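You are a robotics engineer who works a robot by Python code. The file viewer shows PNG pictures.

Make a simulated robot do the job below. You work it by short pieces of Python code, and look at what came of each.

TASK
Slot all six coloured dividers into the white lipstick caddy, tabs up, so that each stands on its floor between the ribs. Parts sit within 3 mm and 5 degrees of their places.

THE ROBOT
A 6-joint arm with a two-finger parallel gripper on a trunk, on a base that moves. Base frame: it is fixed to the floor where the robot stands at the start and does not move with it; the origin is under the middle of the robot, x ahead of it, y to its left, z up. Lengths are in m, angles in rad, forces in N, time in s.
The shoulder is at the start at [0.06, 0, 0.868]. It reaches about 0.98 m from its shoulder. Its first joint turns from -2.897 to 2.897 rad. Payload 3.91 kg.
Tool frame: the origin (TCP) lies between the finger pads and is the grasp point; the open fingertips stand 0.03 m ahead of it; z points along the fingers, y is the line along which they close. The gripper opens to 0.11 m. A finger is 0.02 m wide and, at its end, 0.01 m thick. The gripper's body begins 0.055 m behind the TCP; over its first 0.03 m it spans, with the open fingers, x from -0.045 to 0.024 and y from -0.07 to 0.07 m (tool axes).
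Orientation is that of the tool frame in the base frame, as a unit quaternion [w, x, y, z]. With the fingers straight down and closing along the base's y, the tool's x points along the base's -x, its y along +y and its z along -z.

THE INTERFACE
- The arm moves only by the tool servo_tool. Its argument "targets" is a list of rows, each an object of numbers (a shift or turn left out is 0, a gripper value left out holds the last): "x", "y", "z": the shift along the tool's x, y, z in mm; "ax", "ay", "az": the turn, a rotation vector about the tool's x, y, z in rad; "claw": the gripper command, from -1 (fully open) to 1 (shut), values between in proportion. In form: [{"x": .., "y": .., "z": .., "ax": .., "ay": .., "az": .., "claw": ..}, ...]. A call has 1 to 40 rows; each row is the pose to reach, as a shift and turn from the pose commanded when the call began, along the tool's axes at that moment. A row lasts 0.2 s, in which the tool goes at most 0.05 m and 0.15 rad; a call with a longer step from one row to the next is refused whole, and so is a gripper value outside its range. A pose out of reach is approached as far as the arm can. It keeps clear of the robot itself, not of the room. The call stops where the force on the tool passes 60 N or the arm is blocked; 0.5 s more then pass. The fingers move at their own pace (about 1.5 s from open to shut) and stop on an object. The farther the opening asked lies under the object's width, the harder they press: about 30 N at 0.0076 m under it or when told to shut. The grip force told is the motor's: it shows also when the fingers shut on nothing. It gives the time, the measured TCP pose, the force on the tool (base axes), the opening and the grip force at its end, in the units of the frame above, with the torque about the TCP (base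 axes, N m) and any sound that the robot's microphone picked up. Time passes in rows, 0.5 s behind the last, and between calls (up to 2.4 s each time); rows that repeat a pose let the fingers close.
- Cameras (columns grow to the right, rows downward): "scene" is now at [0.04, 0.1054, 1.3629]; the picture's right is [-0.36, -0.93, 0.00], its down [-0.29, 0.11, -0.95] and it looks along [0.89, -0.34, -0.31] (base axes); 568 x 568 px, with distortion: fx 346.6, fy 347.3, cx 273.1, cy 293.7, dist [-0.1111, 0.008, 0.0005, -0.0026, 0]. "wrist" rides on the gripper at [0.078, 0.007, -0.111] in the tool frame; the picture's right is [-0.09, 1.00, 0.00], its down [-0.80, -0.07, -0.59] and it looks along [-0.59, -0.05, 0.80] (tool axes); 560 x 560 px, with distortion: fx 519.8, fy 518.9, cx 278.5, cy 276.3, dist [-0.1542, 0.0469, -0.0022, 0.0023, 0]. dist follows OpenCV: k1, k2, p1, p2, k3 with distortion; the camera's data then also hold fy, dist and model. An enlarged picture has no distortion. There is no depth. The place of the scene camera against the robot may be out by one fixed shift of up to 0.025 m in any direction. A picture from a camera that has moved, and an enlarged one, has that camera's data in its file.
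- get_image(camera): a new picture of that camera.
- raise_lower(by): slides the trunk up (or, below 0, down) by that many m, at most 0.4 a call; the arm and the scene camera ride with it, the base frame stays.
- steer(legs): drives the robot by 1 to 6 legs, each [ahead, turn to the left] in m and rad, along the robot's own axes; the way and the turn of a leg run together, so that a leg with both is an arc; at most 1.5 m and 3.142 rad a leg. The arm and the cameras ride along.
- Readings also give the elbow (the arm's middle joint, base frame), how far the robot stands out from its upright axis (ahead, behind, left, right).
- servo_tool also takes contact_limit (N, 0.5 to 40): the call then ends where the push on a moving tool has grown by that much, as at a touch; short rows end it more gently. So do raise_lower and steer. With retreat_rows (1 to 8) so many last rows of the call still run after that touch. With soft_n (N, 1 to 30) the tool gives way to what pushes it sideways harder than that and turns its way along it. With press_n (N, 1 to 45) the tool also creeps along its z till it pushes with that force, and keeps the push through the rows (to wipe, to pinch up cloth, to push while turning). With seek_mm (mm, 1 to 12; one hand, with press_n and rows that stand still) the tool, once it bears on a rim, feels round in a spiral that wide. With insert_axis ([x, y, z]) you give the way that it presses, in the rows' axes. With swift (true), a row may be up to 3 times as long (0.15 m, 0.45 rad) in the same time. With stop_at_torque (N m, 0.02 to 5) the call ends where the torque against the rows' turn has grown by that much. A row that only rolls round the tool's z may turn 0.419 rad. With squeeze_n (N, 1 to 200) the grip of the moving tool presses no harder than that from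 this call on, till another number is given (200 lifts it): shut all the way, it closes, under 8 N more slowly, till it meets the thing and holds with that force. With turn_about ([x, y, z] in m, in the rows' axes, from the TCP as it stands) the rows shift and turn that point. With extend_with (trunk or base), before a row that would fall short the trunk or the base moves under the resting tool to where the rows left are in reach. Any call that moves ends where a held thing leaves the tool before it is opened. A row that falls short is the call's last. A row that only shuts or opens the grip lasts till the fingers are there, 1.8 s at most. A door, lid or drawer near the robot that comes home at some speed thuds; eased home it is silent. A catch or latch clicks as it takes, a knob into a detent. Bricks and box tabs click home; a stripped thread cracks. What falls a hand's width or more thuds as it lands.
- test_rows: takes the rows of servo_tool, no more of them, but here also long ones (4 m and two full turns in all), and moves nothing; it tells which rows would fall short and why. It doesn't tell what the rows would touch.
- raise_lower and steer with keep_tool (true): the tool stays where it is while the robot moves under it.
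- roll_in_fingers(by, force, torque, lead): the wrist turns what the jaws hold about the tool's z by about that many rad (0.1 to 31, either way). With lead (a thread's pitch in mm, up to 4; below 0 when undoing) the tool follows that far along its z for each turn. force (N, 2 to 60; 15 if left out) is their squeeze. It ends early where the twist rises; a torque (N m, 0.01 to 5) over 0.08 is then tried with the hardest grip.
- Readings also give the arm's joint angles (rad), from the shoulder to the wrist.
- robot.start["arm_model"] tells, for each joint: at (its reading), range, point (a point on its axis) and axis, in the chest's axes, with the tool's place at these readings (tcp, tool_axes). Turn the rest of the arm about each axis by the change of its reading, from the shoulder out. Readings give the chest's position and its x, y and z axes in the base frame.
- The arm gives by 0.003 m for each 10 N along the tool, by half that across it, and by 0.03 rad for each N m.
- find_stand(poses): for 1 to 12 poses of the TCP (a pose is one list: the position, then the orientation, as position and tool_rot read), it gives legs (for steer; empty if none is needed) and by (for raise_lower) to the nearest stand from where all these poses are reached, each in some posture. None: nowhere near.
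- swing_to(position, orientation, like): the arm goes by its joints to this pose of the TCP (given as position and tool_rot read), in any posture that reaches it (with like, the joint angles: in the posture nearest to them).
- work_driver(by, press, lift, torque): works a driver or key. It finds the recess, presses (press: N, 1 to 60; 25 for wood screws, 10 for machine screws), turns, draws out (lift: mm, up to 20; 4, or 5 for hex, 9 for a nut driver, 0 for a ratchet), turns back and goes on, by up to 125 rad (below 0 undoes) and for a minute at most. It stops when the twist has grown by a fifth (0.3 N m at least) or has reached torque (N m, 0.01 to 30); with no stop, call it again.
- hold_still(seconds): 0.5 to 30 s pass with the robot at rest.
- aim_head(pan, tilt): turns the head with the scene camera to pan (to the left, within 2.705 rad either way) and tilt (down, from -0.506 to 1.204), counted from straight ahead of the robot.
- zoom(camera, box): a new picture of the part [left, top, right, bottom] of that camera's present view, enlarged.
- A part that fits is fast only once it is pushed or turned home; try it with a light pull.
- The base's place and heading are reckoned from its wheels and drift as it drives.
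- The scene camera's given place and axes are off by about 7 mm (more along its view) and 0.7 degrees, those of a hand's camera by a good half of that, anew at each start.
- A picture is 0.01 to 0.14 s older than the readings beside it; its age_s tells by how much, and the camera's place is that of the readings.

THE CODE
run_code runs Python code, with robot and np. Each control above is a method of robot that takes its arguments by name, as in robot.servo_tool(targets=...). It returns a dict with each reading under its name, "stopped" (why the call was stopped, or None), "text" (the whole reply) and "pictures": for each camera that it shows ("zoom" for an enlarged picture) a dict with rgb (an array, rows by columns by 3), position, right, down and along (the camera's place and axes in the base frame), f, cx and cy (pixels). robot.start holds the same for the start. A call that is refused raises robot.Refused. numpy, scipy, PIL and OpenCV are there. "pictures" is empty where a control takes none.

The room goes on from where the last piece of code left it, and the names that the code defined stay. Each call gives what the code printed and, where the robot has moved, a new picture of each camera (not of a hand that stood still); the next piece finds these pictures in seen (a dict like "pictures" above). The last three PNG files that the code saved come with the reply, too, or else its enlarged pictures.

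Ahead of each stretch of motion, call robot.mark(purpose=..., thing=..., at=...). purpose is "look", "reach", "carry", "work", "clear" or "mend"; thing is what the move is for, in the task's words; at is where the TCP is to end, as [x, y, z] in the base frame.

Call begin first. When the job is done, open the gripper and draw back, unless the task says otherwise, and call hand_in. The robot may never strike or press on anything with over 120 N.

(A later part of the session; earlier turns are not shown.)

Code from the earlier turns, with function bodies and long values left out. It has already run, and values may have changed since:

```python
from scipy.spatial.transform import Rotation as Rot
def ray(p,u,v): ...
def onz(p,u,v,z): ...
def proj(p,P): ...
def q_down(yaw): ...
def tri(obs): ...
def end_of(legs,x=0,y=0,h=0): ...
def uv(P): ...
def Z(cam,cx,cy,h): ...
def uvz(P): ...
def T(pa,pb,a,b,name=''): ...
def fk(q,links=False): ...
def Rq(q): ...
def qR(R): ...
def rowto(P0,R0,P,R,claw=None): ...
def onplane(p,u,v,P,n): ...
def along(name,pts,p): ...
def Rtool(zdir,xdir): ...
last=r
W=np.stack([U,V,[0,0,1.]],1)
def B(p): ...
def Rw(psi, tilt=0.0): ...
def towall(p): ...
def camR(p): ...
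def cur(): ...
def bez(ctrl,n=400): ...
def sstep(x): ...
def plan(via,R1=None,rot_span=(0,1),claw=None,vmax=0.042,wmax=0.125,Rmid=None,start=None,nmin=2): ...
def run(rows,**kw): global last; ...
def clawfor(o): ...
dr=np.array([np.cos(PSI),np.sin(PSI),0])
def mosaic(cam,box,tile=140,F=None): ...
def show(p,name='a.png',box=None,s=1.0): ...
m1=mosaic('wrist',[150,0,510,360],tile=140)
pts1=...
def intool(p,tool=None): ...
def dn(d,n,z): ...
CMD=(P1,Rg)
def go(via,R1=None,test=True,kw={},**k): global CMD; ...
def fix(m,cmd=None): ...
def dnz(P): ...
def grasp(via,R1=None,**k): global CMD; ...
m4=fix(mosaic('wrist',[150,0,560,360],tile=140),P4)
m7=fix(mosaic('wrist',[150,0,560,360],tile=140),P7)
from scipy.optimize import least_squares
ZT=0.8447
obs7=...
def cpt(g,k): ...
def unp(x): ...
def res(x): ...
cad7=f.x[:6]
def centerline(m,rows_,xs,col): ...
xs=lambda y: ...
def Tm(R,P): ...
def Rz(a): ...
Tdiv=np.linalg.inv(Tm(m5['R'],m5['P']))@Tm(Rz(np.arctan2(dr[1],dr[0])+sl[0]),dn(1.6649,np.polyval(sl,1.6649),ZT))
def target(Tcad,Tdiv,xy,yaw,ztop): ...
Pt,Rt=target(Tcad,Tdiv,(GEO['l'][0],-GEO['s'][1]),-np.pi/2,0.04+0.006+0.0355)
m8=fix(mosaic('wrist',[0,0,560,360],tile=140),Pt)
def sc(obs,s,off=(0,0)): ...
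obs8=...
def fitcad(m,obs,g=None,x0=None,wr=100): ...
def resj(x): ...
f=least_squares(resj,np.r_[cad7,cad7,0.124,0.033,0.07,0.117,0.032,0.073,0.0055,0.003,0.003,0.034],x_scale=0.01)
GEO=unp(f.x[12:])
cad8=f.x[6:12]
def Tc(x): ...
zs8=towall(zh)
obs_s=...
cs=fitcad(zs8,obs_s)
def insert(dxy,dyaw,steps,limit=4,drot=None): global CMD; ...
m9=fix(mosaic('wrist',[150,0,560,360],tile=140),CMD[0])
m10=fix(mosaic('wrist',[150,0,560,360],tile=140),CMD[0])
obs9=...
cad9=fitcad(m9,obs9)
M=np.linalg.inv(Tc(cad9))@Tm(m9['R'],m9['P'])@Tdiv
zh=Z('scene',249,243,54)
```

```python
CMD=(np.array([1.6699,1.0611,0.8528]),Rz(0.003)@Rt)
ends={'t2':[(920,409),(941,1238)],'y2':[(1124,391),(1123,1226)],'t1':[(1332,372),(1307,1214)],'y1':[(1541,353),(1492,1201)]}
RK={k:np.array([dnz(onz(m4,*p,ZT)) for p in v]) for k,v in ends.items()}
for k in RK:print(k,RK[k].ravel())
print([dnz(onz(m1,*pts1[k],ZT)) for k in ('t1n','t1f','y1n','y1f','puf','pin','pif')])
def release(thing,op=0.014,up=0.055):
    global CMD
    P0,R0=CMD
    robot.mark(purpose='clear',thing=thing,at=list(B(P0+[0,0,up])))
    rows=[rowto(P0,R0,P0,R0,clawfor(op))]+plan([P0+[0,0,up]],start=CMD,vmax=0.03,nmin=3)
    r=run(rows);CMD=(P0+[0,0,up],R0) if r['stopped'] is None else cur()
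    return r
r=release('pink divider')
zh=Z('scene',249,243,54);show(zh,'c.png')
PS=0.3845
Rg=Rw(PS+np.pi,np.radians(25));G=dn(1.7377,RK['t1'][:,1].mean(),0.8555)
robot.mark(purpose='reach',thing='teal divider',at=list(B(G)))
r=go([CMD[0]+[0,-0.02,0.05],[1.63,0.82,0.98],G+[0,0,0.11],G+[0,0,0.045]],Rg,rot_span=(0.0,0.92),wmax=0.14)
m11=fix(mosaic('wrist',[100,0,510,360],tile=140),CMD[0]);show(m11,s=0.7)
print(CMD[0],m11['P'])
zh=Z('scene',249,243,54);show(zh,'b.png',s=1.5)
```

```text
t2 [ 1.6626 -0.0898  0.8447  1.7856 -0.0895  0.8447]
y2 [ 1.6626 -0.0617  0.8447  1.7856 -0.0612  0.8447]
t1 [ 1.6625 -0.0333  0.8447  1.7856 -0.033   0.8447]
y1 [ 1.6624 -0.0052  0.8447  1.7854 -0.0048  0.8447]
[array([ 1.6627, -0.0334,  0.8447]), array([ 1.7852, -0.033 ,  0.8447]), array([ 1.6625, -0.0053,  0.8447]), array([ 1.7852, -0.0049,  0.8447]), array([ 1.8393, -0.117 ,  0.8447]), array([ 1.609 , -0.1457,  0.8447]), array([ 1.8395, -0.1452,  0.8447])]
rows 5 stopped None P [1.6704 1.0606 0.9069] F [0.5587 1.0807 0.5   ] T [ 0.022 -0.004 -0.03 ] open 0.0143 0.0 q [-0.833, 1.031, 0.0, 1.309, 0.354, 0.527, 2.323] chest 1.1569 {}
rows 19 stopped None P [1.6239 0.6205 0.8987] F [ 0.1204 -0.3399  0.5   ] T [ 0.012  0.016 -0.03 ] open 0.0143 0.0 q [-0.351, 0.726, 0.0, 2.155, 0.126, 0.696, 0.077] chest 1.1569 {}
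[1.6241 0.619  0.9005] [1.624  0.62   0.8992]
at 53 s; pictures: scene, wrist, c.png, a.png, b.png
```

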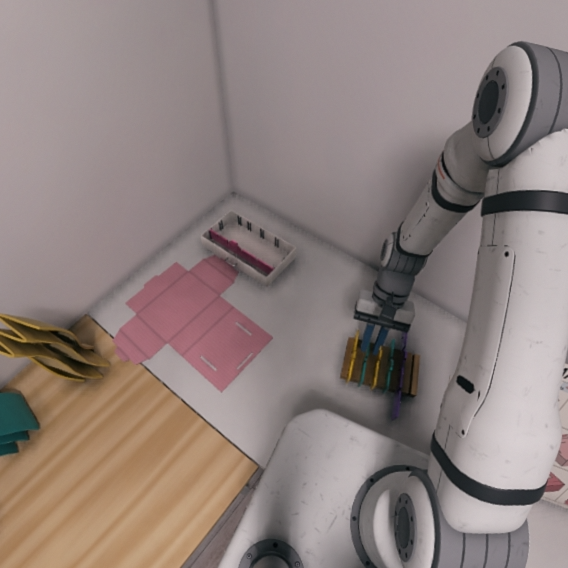

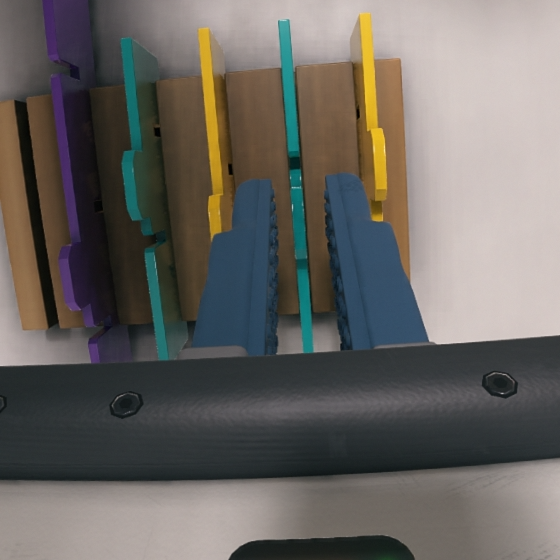

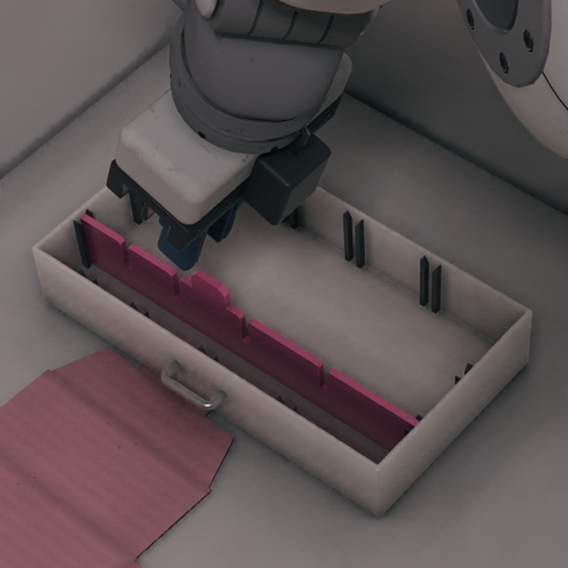

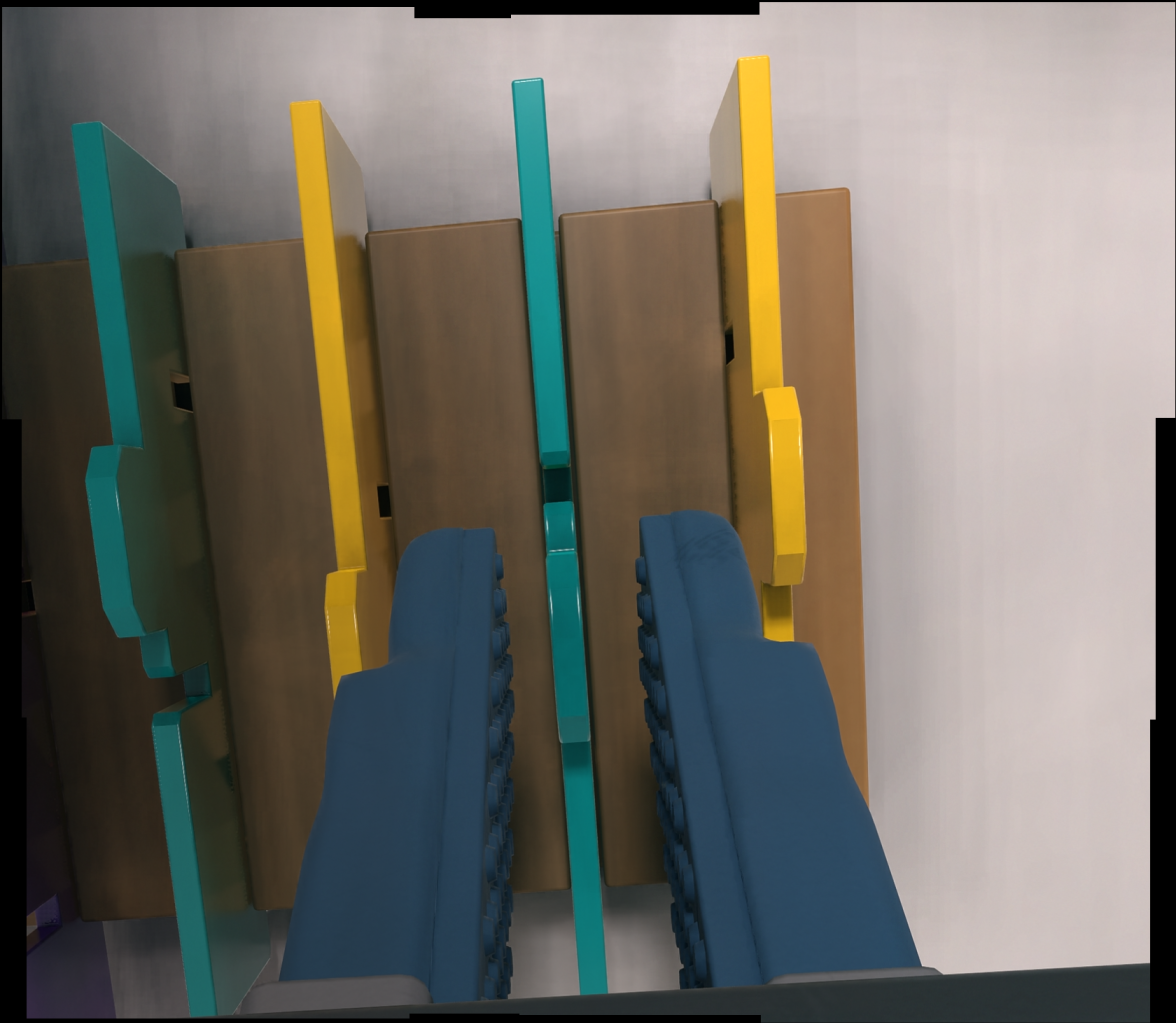

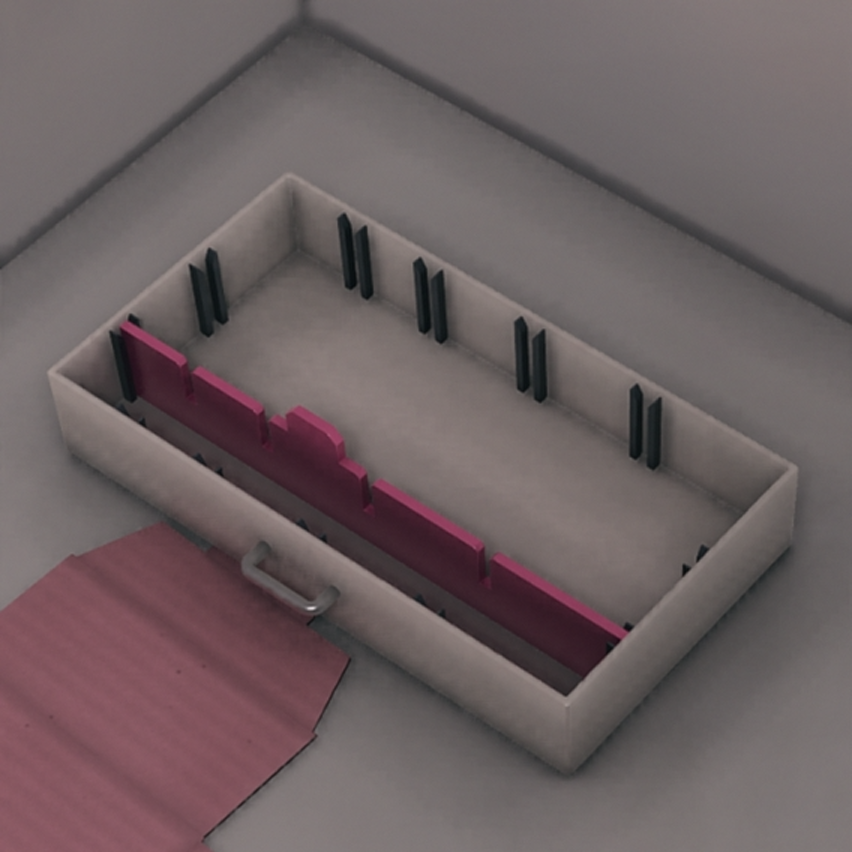

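```python
CMD=(m11['P'].copy(),CMD[1])
G=dn(1.7377,-0.033,0.8552)
r=grasp([G],vmax=0.02)
mg=fix(mosaic('wrist',[100,0,510,360],tile=140),G);show(mg)
print(G,mg['P'],Rot.from_matrix(mg['R']@Rg.T).as_rotvec())
```

```text
rows 7 stopped None P [1.6243 0.6194 0.8545] F [ 0.4603 -0.2195 -0.2   ] T [ 0.0079  0.044  -0.01  ] open 0.0035 29.9 q [-0.351, 0.836, 0.0, 2.126, 0.133, 0.616, 0.058] chest 1.1569 {'mean force': [0.13, 0.05, 0.18]}
[1.624  0.6191 0.8552] [1.6242 0.6194 0.855 ] [-0.0031 -0.0003  0.0052]
at 55 s; pictures: scene, wrist, a.png
```

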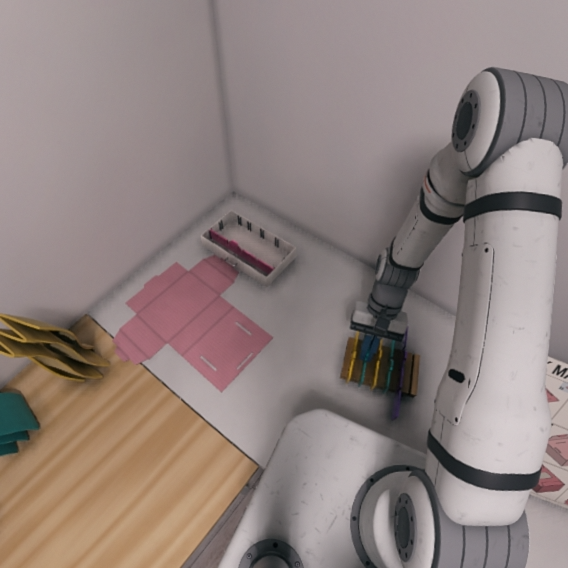

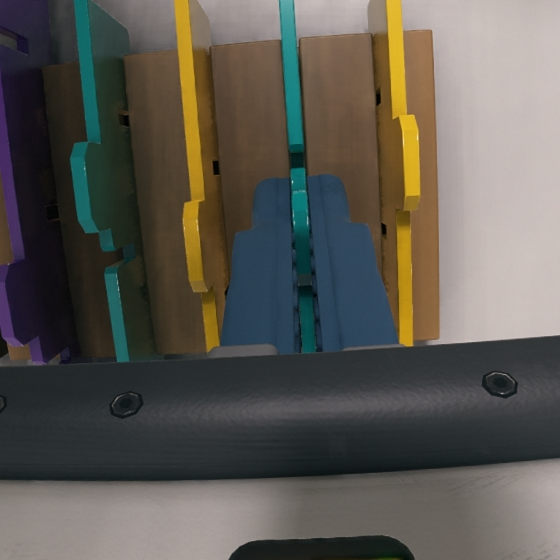

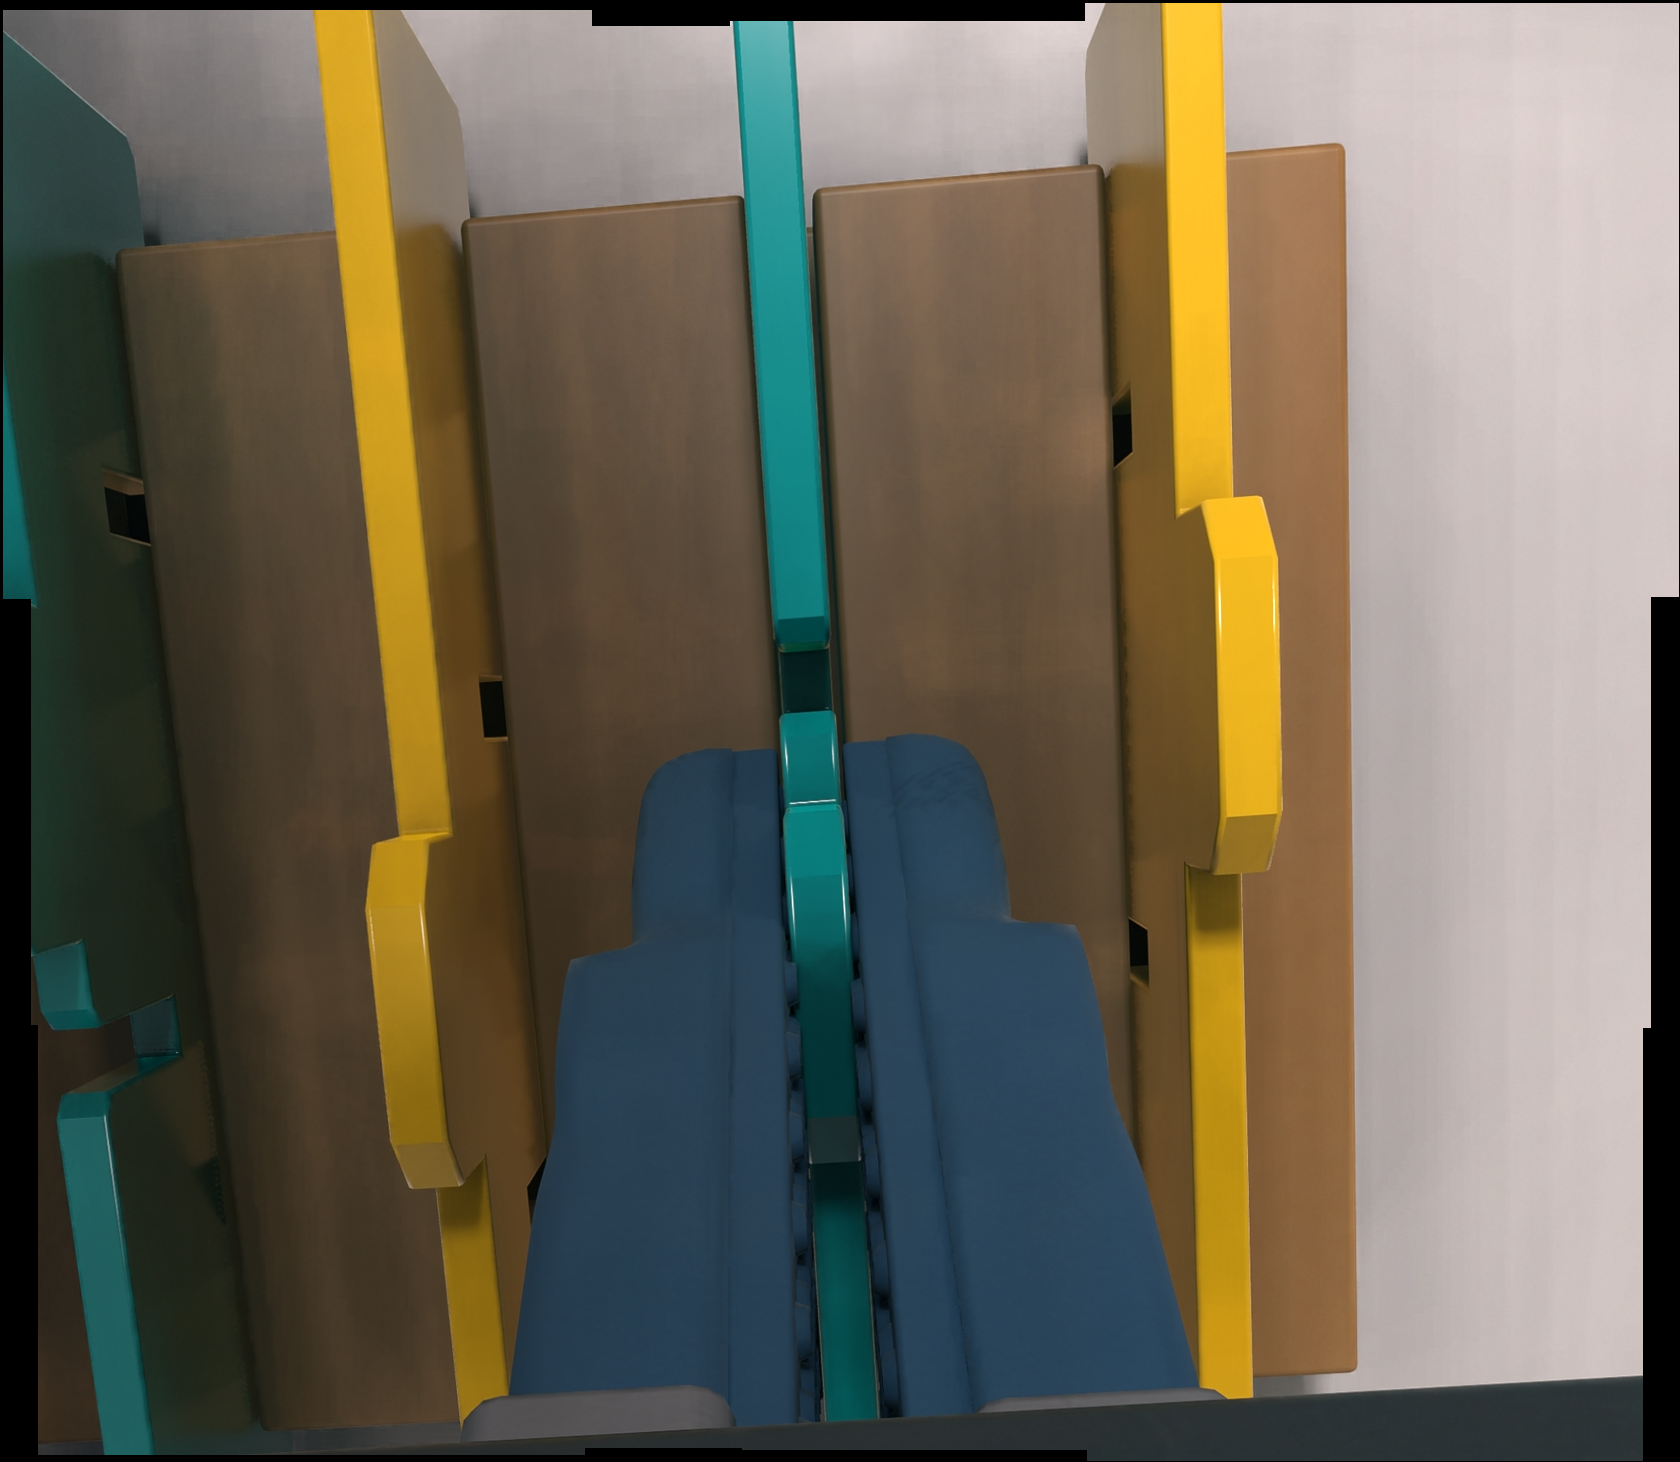

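```python
def held(m,col,ref,rows_,xs):
    cl=centerline(m,rows_,xs,col);X=np.array([dnz(onz(m,(a+b)/2,y,ZT)) for a,b,y in cl]);sl=np.polyfit(X[:,0],X[:,1],1)
    d=np.mean([dnz(onz(m,p[0],p[1],ZT+p[2]))[0] for p in ref])
    print('widths',(cl[:,1]-cl[:,0]).round(0),'res',((X[:,1]-np.polyval(sl,X[:,0]))*1000).round(2),'slope',sl[0],'d',d)
    T_=np.linalg.inv(Tm(m['R'],m['P']))@Tm(Rz(np.arctan2(dr[1],dr[0])+sl[0]),dn(d,np.polyval(sl,d),ZT));print(T_[:3]);return T_
Tpink=Tdiv;print(Tpink[:3])
Tdiv=held(mg,'te',[(803,643,-0.002),(807,712,-0.002)],[100,250,400,580,760,1250,1330,1400],lambda y:764+(y-30)*(852-764)/(1400-30))
cad=np.array([1.6373,1.1584,0.8075,0,0,0.0087]);Tcad=Tc(cad)
def carry(Pt,Rt,h=0.985,span=(0.14,0.92)):
    global CMD
    P0,R0=CMD
    rows=[rowto(P0,R0,P0+[0,0,z],R0) for z in (0.003,0.009,0.018)]
    S=P0+[0,0,0.018]
    mid=(S+Pt)/2;mid[2]=h
    for q in plan([S+[0,0,0.05],[S[0],S[1],h-0.02],mid,[Pt[0],Pt[1],h-0.025],Pt],Rt,start=(S,R0),rot_span=span,vmax=0.034,wmax=0.14):
        d=R0.T@(S-P0)*1000;rows.append(dict(q,x=q['x']+d[0],y=q['y']+d[1],z=q['z']+d[2]))
    t=robot.test_rows(targets=rows)['text']
    if 'every row' not in t: print(t);raise Exception('reach')
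    r=run(rows);CMD=(Pt.copy(),Rt.copy()) if r['stopped'] is None else cur();return r
Pt,Rt=target(Tcad,Tdiv,(GEO['l'][1],-GEO['s'][0]),np.pi,0.083)
print(Pt,Rot.from_matrix(Rt@Rw(0.0087,np.radians(25)).T).as_rotvec())
robot.mark(purpose='carry',thing='teal divider',at=list(B(Pt-[0,0,0.048])))
r=carry(Pt,Rt)
mp=fix(mosaic('wrist',[0,0,480,360],tile=140),Pt);show(mp,s=0.8)
zh=Z('scene',240,238,54);show(zh,'b.png',s=1.5)
```

```text
[[-0.9403 -0.005   0.3402  0.0222]
 [-0.0057  1.     -0.0012  0.0001]
 [-0.3402 -0.0031 -0.9404  0.0193]]
widths [60. 58. 57. 56. 44. 52. 50. 50.] res [ 0.   -0.01  0.    0.   -0.01  0.03 -0.01 -0.01] slope -0.0010906195612652588 d 1.7111431692063268
[[-0.9059 -0.0056  0.4234  0.02  ]
 [-0.0075  1.     -0.003   0.0001]
 [-0.4234 -0.0059 -0.9059  0.0207]]
[1.6842 1.1261 0.9008] [ 0.003  -0.0008  0.0075]
rows 31 stopped None P [1.6829 1.1273 0.9011] F [-0.3796 -0.3405  0.2   ] T [-0.01  0.02 -0.02] open 0.003 30.0 q [-1.009, 1.316, 0.0, 0.724, -0.49, 0.991, -1.681] chest 1.1569 {}
at 62 s; pictures: scene, wrist, a.png, b.png
```

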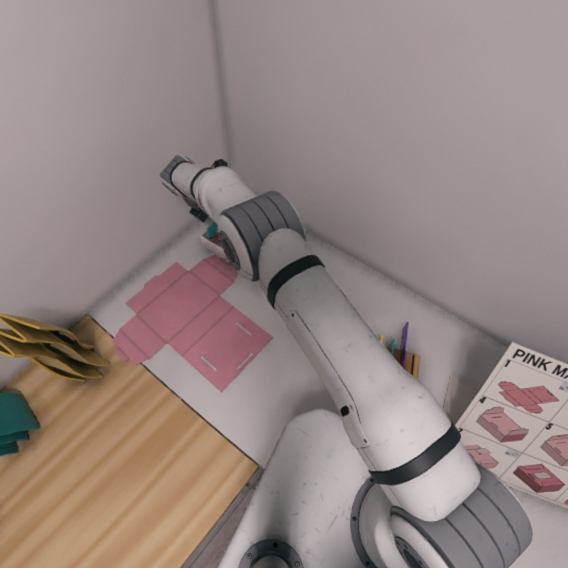

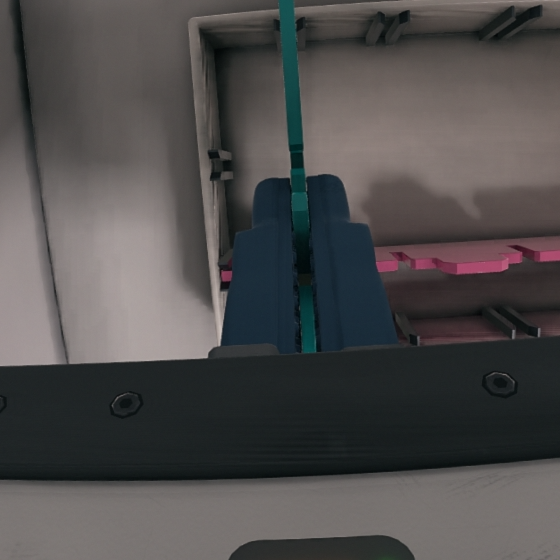

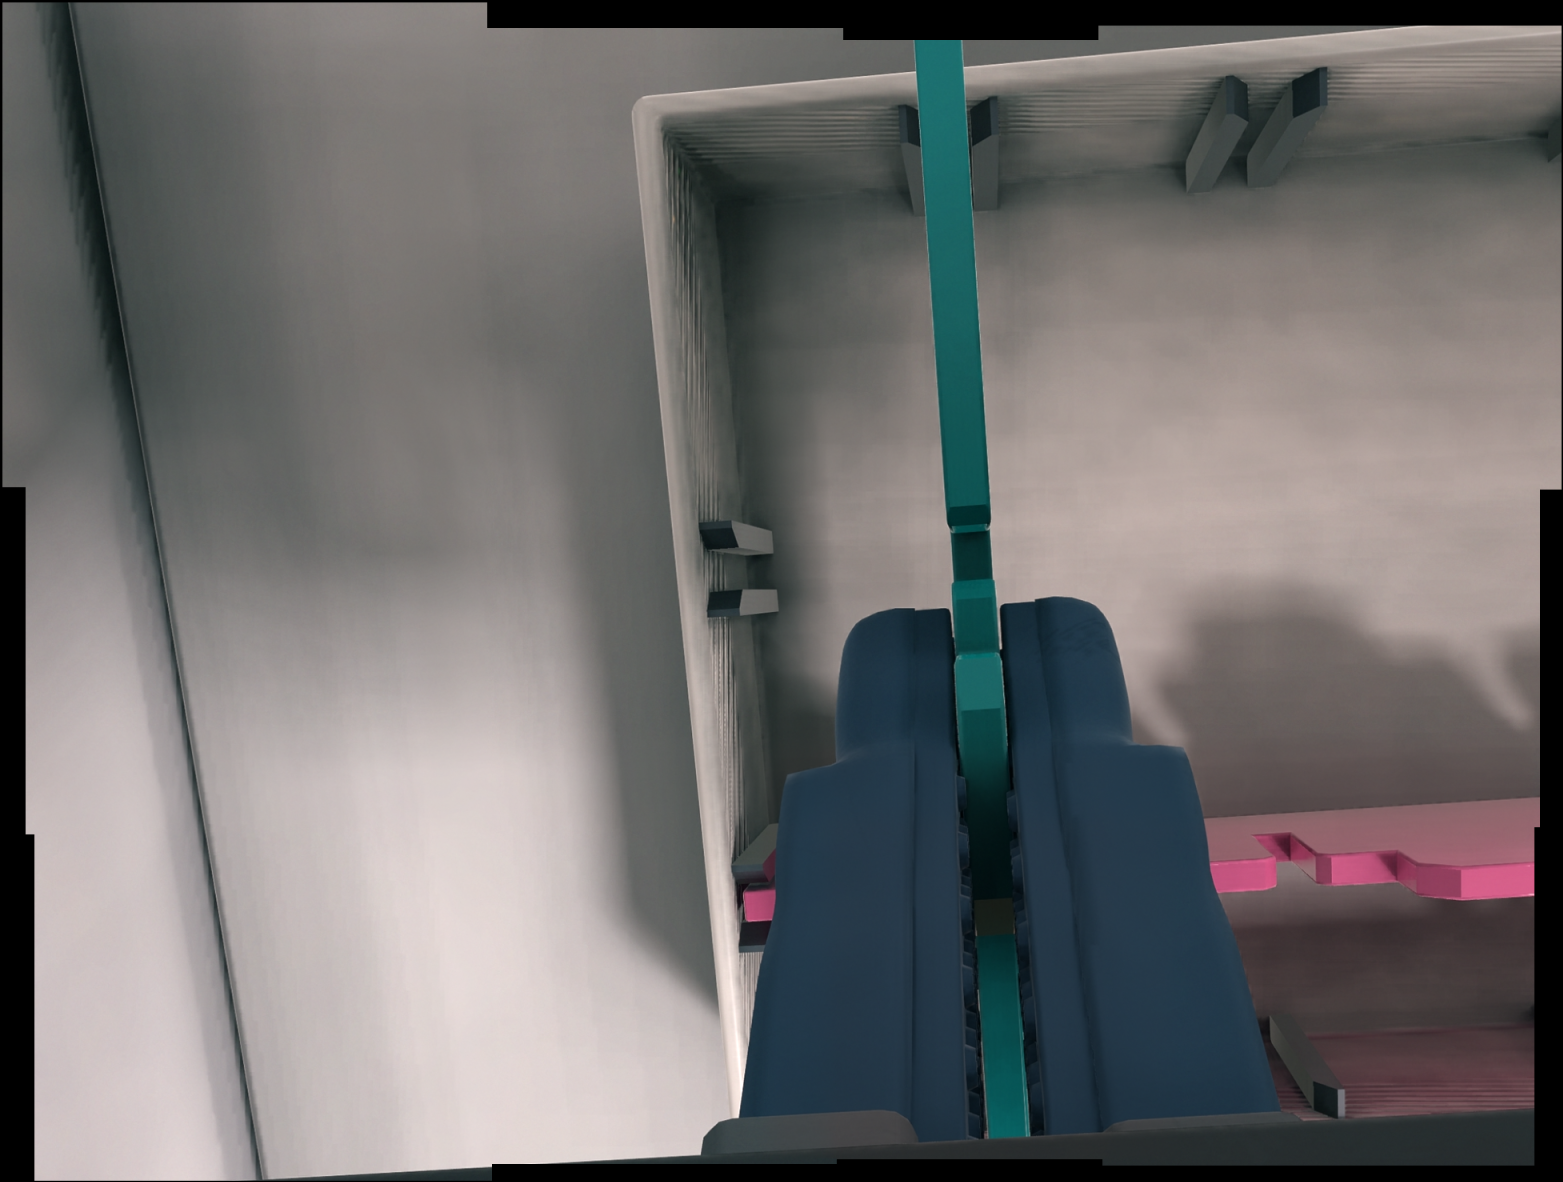

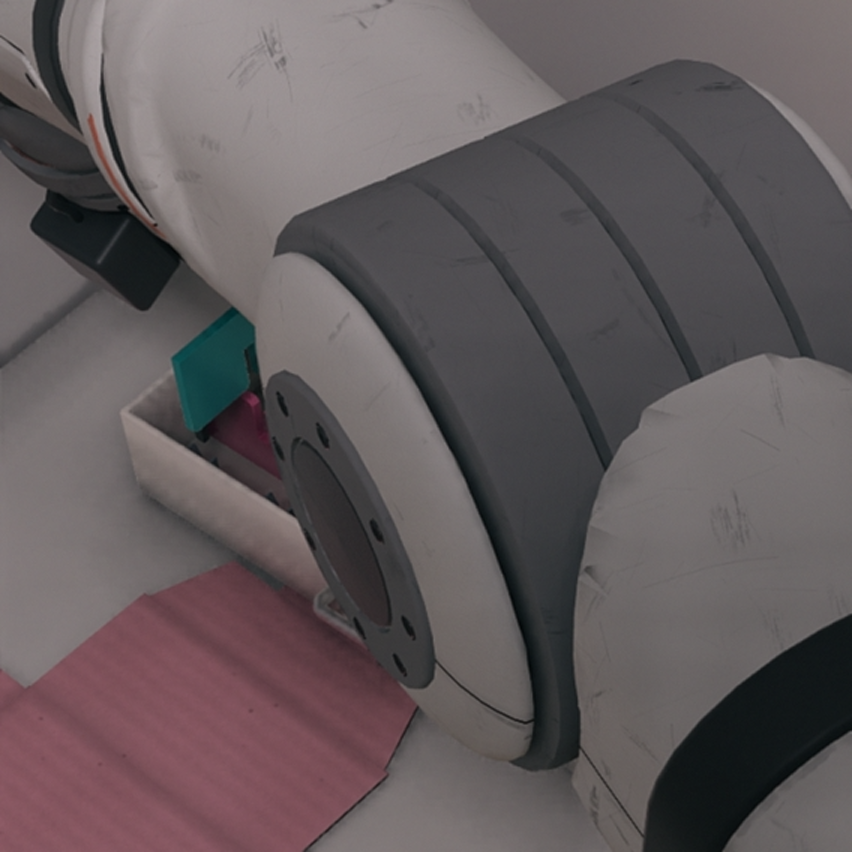

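```python
obsA=sc([(('B',0,1,'tw'),(899,105)),(('B',0,-1,'tw'),(997,97)),(('B',0,1,'bo'),(913,215)),(('B',0,-1,'bo'),(998,208)),(('B',1,1,'tw'),(1225,76)),(('B',1,-1,'tw'),(1327,67)),(('B',1,-1,'ti'),(1327,102)),(('B',1,1,'bo'),(1186,193)),(('B',1,1,'bi'),(1211,191)),(('B',1,-1,'bi'),(1248,187)),(('B',1,-1,'bo'),(1273,185)),
(('L',1,1,'tw'),(700,522)),(('L',1,1,'ti'),(731,520)),(('L',1,-1,'tw'),(709,617)),(('L',1,-1,'ti'),(740,615)),(('L',1,1,'bo'),(772,531)),(('L',1,1,'bi'),(774,553)),(('L',1,-1,'bi'),(777,589)),(('L',1,-1,'bo'),(779,610)),(('L',0,1,'tw'),(732,867)),(('L',0,-1,'tw'),(740,952)),(('F',1,-1,'tw'),(1345,1116)),(('F',1,-1,'ti'),(1344,1089)),(('F',1,-1,'bi'),(1270,1016))],0.8)
def check(m,obs,Tdiv,yaw,want,ends_):
    c=fitcad(m,obs,x0=cad)
    M=np.linalg.inv(Tc(c))@Tm(m['R'],m['P'])@Tdiv
    print('ref',M[:3,3],'want',np.array(want),'rot err',Rot.from_matrix(M[:3,:3]@Rz(-yaw)).as_rotvec())
    for e in ends_: print('  bottom',e,(M@[e,0,-0.034,1])[:3])
    return c,M
def inheld(m,Tdiv,p,z,s=0.8):
    M=Tm(m['R'],m['P'])@Tdiv
    return (np.linalg.inv(M)@np.r_[onplane(m,(p[0]+.5)/s-.5,(p[1]+.5)/s-.5,(M@[0,0,z,1])[:3],M[:3,2]),1])[:3]
def incad(m,c,p,z,s=0.8):
    M=Tc(c)
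    return (np.linalg.inv(M)@np.r_[onplane(m,(p[0]+.5)/s-.5,(p[1]+.5)/s-.5,(M@[0,0,z,1])[:3],M[:3,2]),1])[:3]
mA=mp
c,M=check(mp,obsA,Tdiv,np.pi,(GEO['l'][1],-GEO['s'][0]),(-0.0485,0,0.042,0.073))
print(inheld(mp,Tdiv,(969,525),-0.002),inheld(mp,Tdiv,(973,580),-0.002),inheld(mp,Tdiv,(939,50),0),inheld(mp,Tdiv,(1008,1130),0))
print('pink',[incad(mp,c,p,0.0345) for p in [(744,891),(746,921),(1264,859),(1264,888),(1331,855),(1331,885)]])
```

```text
cad [ 1.6374  1.1587  0.8073 -0.0042  0.0033  0.0107] rms 1.48 max 3.9
ref [ 0.0721 -0.0327  0.0842] want [ 0.0735 -0.0326] rot err [ 0.0087 -0.0025  0.0022]
  bottom -0.0485 [ 0.1207 -0.0323  0.0504]
  bottom 0 [ 0.0722 -0.0324  0.0502]
  bottom 0.042 [ 0.0302 -0.0325  0.0501]
  bottom 0.073 [-0.0008 -0.0325  0.0501]
[-0.0024 -0.     -0.002 ] [ 0.0025  0.     -0.002 ] [-0.0415  0.      0.    ] [ 0.0547  0.     -0.    ]
pink [array([ 0.0334, -0.0007,  0.0345]), array([ 0.0295, -0.0006,  0.0345]), array([ 0.0335, -0.0661,  0.0345]), array([ 0.0298, -0.066 ,  0.0345]), array([ 0.0335, -0.0743,  0.0345]), array([ 0.0297, -0.0743,  0.0345])]
at 62 s; pictures: none, as the robot has not moved
```

```python
def insert(dxy,dyaw,steps,limit=3,drot=None):
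    global CMD
    P0,R0=CMD;R1=Rz(dyaw)@R0
    if drot is not None:R1=Rot.from_rotvec(drot).as_matrix()@R1
    zs=np.cumsum(steps)/1000
    rows=[rowto(P0,R0,P0+[dxy[0],dxy[1],-z],R1) for z in zs]
    r=run(rows,contact_limit=limit)
    P=P0+[dxy[0],dxy[1],-zs[-1]]
    if r['stopped'] is not None:
        if "row's line" in r['stopped']: P[2]=cur()[0][2]
        else: P,R1=cur()
    CMD=(P,R1);print(CMD[0]);return r
def steps(total):
    s=[2,3,2.5,2.5,2.5,2.5,2.5,2.5];rest=total-sum(s)-6.5;n=int(np.ceil(rest/4.5))
    return s+[rest/n]*n+[3,2,1.5,1,1,1,1]
r=insert((0.0013,-0.0003),-0.001,steps(49),drot=[-0.004,0,0])
mq=fix(mosaic('wrist',[0,0,560,360],tile=140),CMD[0]);show(mq,s=0.8)
```

```text
rows 20 stopped stopped in row 19: the force on the tool changed by as much as was asked; the commanded pose now lies on the row's line, as far along as the tool got P [1.6858 1.1248 0.8524] F [-0.1198 -0.1601  1.8   ] T [-0.0001  0.05   -0.02  ] open 0.003 30.0 q [-1.007, 1.421, 0.0, 0.644, -0.499, 0.976, -1.669] chest 1.1569 {}
[1.6855 1.1258 0.8524]
at 66 s; pictures: scene, wrist, a.png
```

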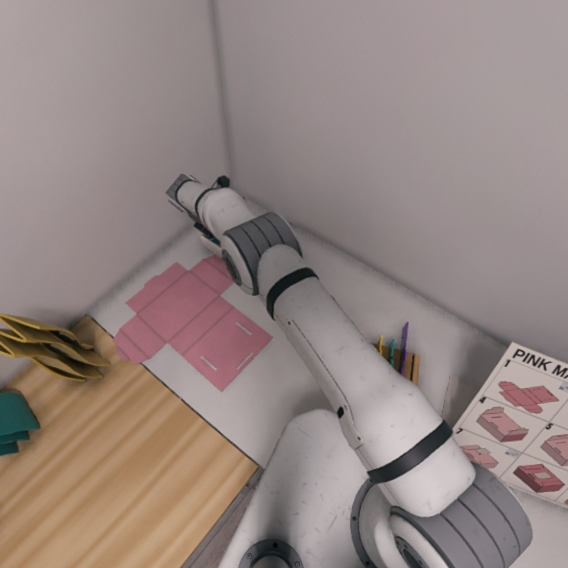

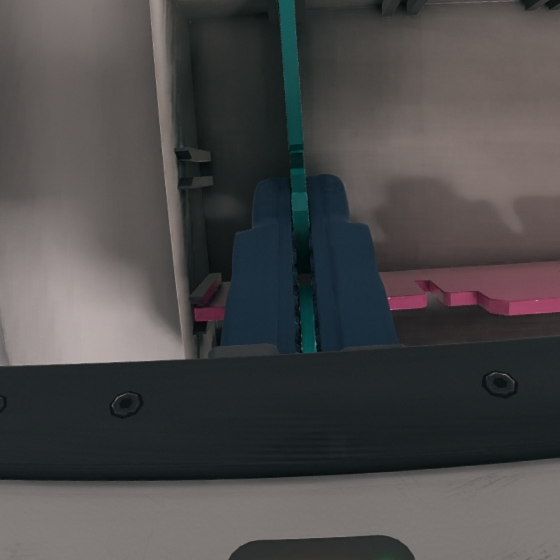

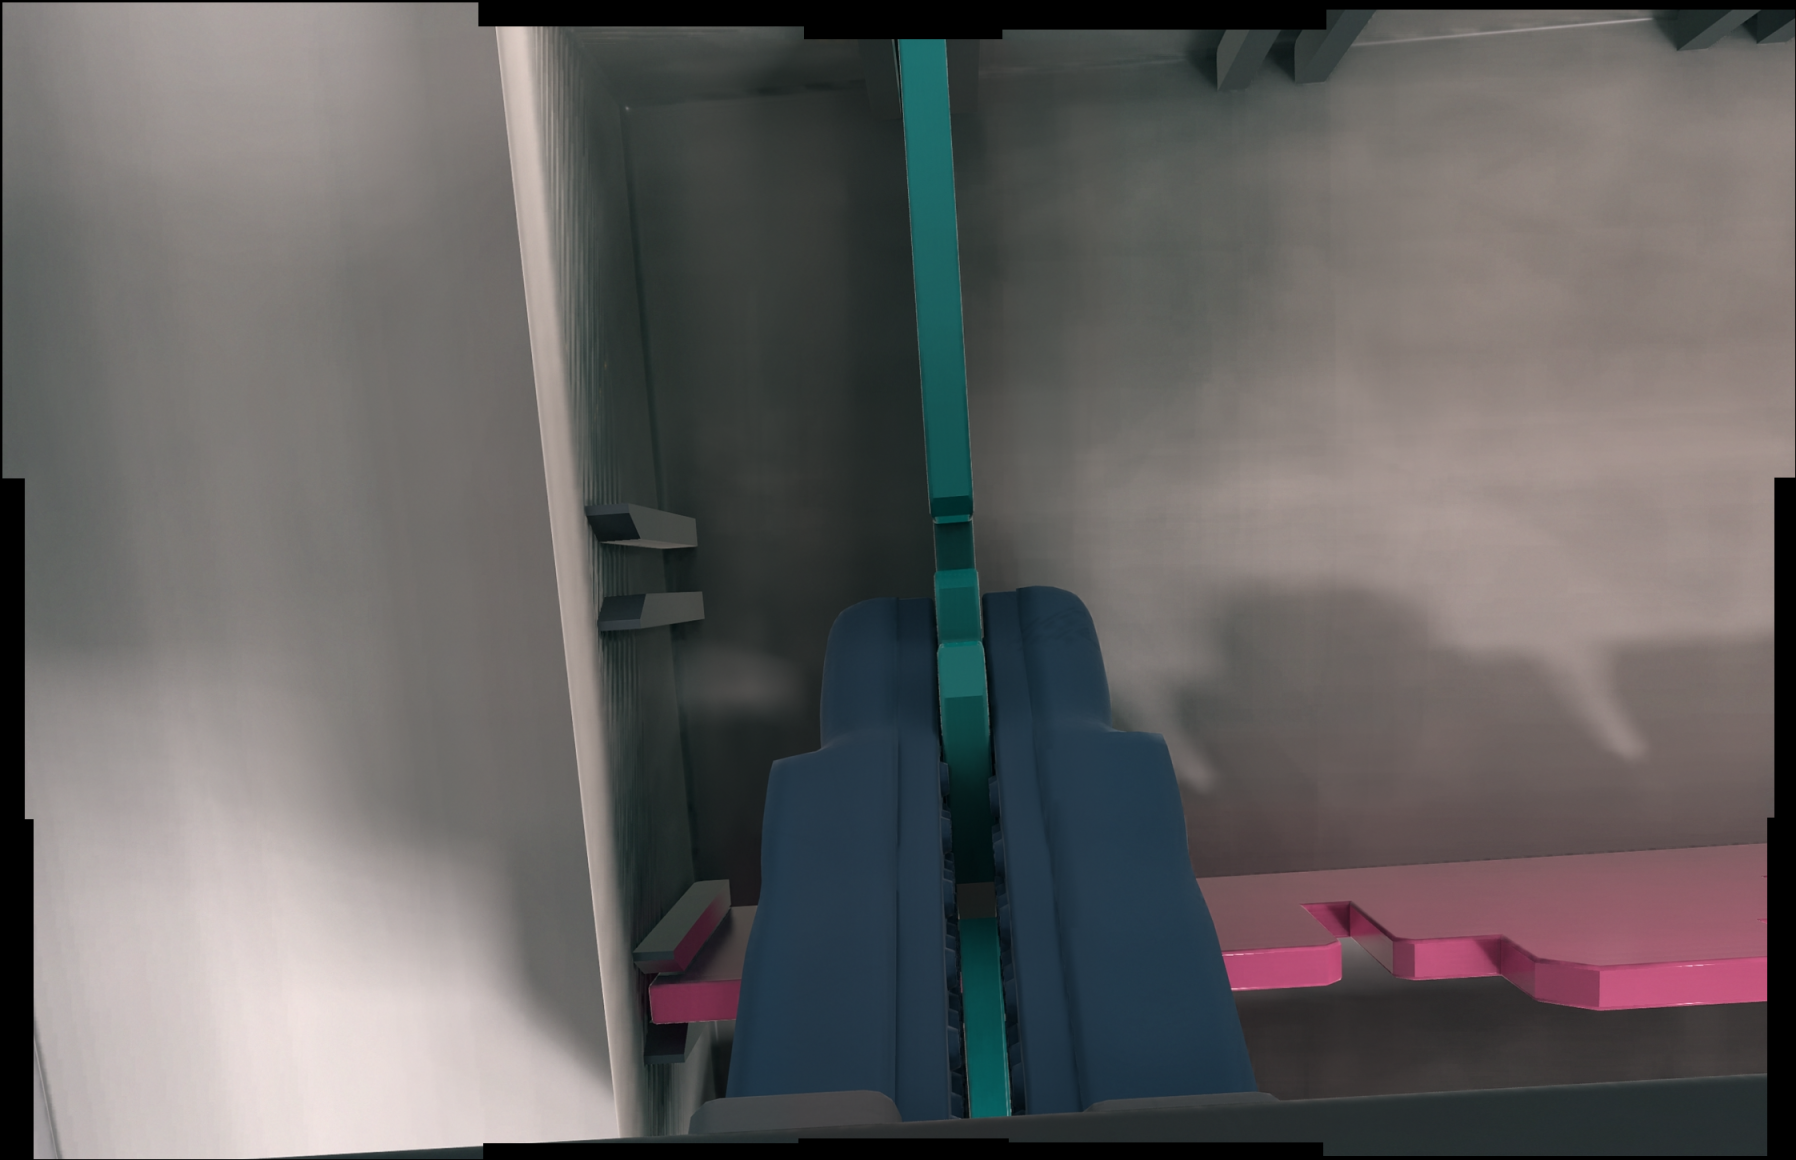

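```python
Cp=W.T@np.array(last['chest position']);CR=W.T@np.array(last['chest axes']).T
def ik(P,R,q0):
    idx=[0,1,3,4,5,6]
    def f(x):
        q=np.zeros(7);q[idx]=x;p,r_=fk(q)
        return np.r_[Cp+CR@p-P,0.3*Rot.from_matrix((CR@r_)@R.T).as_rotvec(),1e-3*(x-np.array(q0)[idx])]
    s=least_squares(f,np.array(q0)[idx]);q=np.zeros(7);q[idx]=s.x;return q.round(2),round(np.linalg.norm(s.fun[:6]),4)
qs=[-0.2,0.8,0,2.2,0,0.4,0]
for t in (15,20): print('t2',t,ik(dn(1.7175,-0.0896,0.855),Rw(PS+np.pi,np.radians(t)),qs))
for t in (5,0,-8,-12): print('pu',t,ik(dn(1.7475,-0.117,0.855),Rw(PS+np.pi,np.radians(t)),qs))
r=release('teal divider')
mr=fix(mosaic('wrist',[100,0,510,360],tile=140),CMD[0]);show(mr,'c.png',s=0.6)
Rg=Rw(PS+np.pi,np.radians(18));G=dn(1.7175,-0.0896,0.8552)
robot.mark(purpose='reach',thing='second teal divider',at=list(B(G)))
r=go([CMD[0]+[0,-0.02,0.05],[1.65,0.82,0.98],G+[0,0,0.11],G+[0,0,0.045]],Rg,rot_span=(0.04,0.95),wmax=0.14)
mv=fix(mosaic('wrist',[100,0,510,360],tile=140),CMD[0]);show(mv,s=0.7)
print(CMD[0],mv['P'])
zh=Z('scene',249,243,54);show(zh,'b.png',s=1.5)
```

```text
t2 15 (array([-0.22,  0.76,  0.  ,  2.32,  0.05,  0.32,  0.01]), np.float64(0.0))
t2 20 (array([-0.22,  0.79,  0.  ,  2.27,  0.05,  0.44,  0.01]), np.float64(0.0))
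pu 5 (array([-0.15,  0.74,  0.  ,  2.34, -0.01,  0.15, -0.01]), np.float64(0.0))
pu 0 (array([-0.15,  0.73,  0.  ,  2.39, -0.  ,  0.02, -0.01]), np.float64(0.0))
pu -8 (array([-0.15,  0.73,  0.  ,  2.47, -0.01, -0.2 , -0.01]), np.float64(0.0))
pu -12 (array([-0.15,  0.74,  0.  ,  2.51, -0.01, -0.31, -0.01]), np.float64(0.0))
rows 5 stopped None P [1.6853 1.1245 0.9073] F [ 0.0605 -0.4199  0.3   ] T [ 0.008 -0.006  0.01 ] open 0.0145 0.1 q [-1.007, 1.309, 0.0, 0.724, -0.489, 1.004, -1.686] chest 1.1569 {}
rows 25 stopped None P [1.6263 0.5589 0.898 ] F [ 0.8411 -0.879   0.2   ] T [0.054  0.0221 0.01  ] open 0.0145 0.0 q [-0.218, 0.654, 0.0, 2.314, 0.04, 0.489, 0.016] chest 1.1569 {}
[1.6264 0.5591 0.9002] [1.6266 0.5584 0.8993]
at 73 s; pictures: scene, wrist, c.png, a.png, b.png
```

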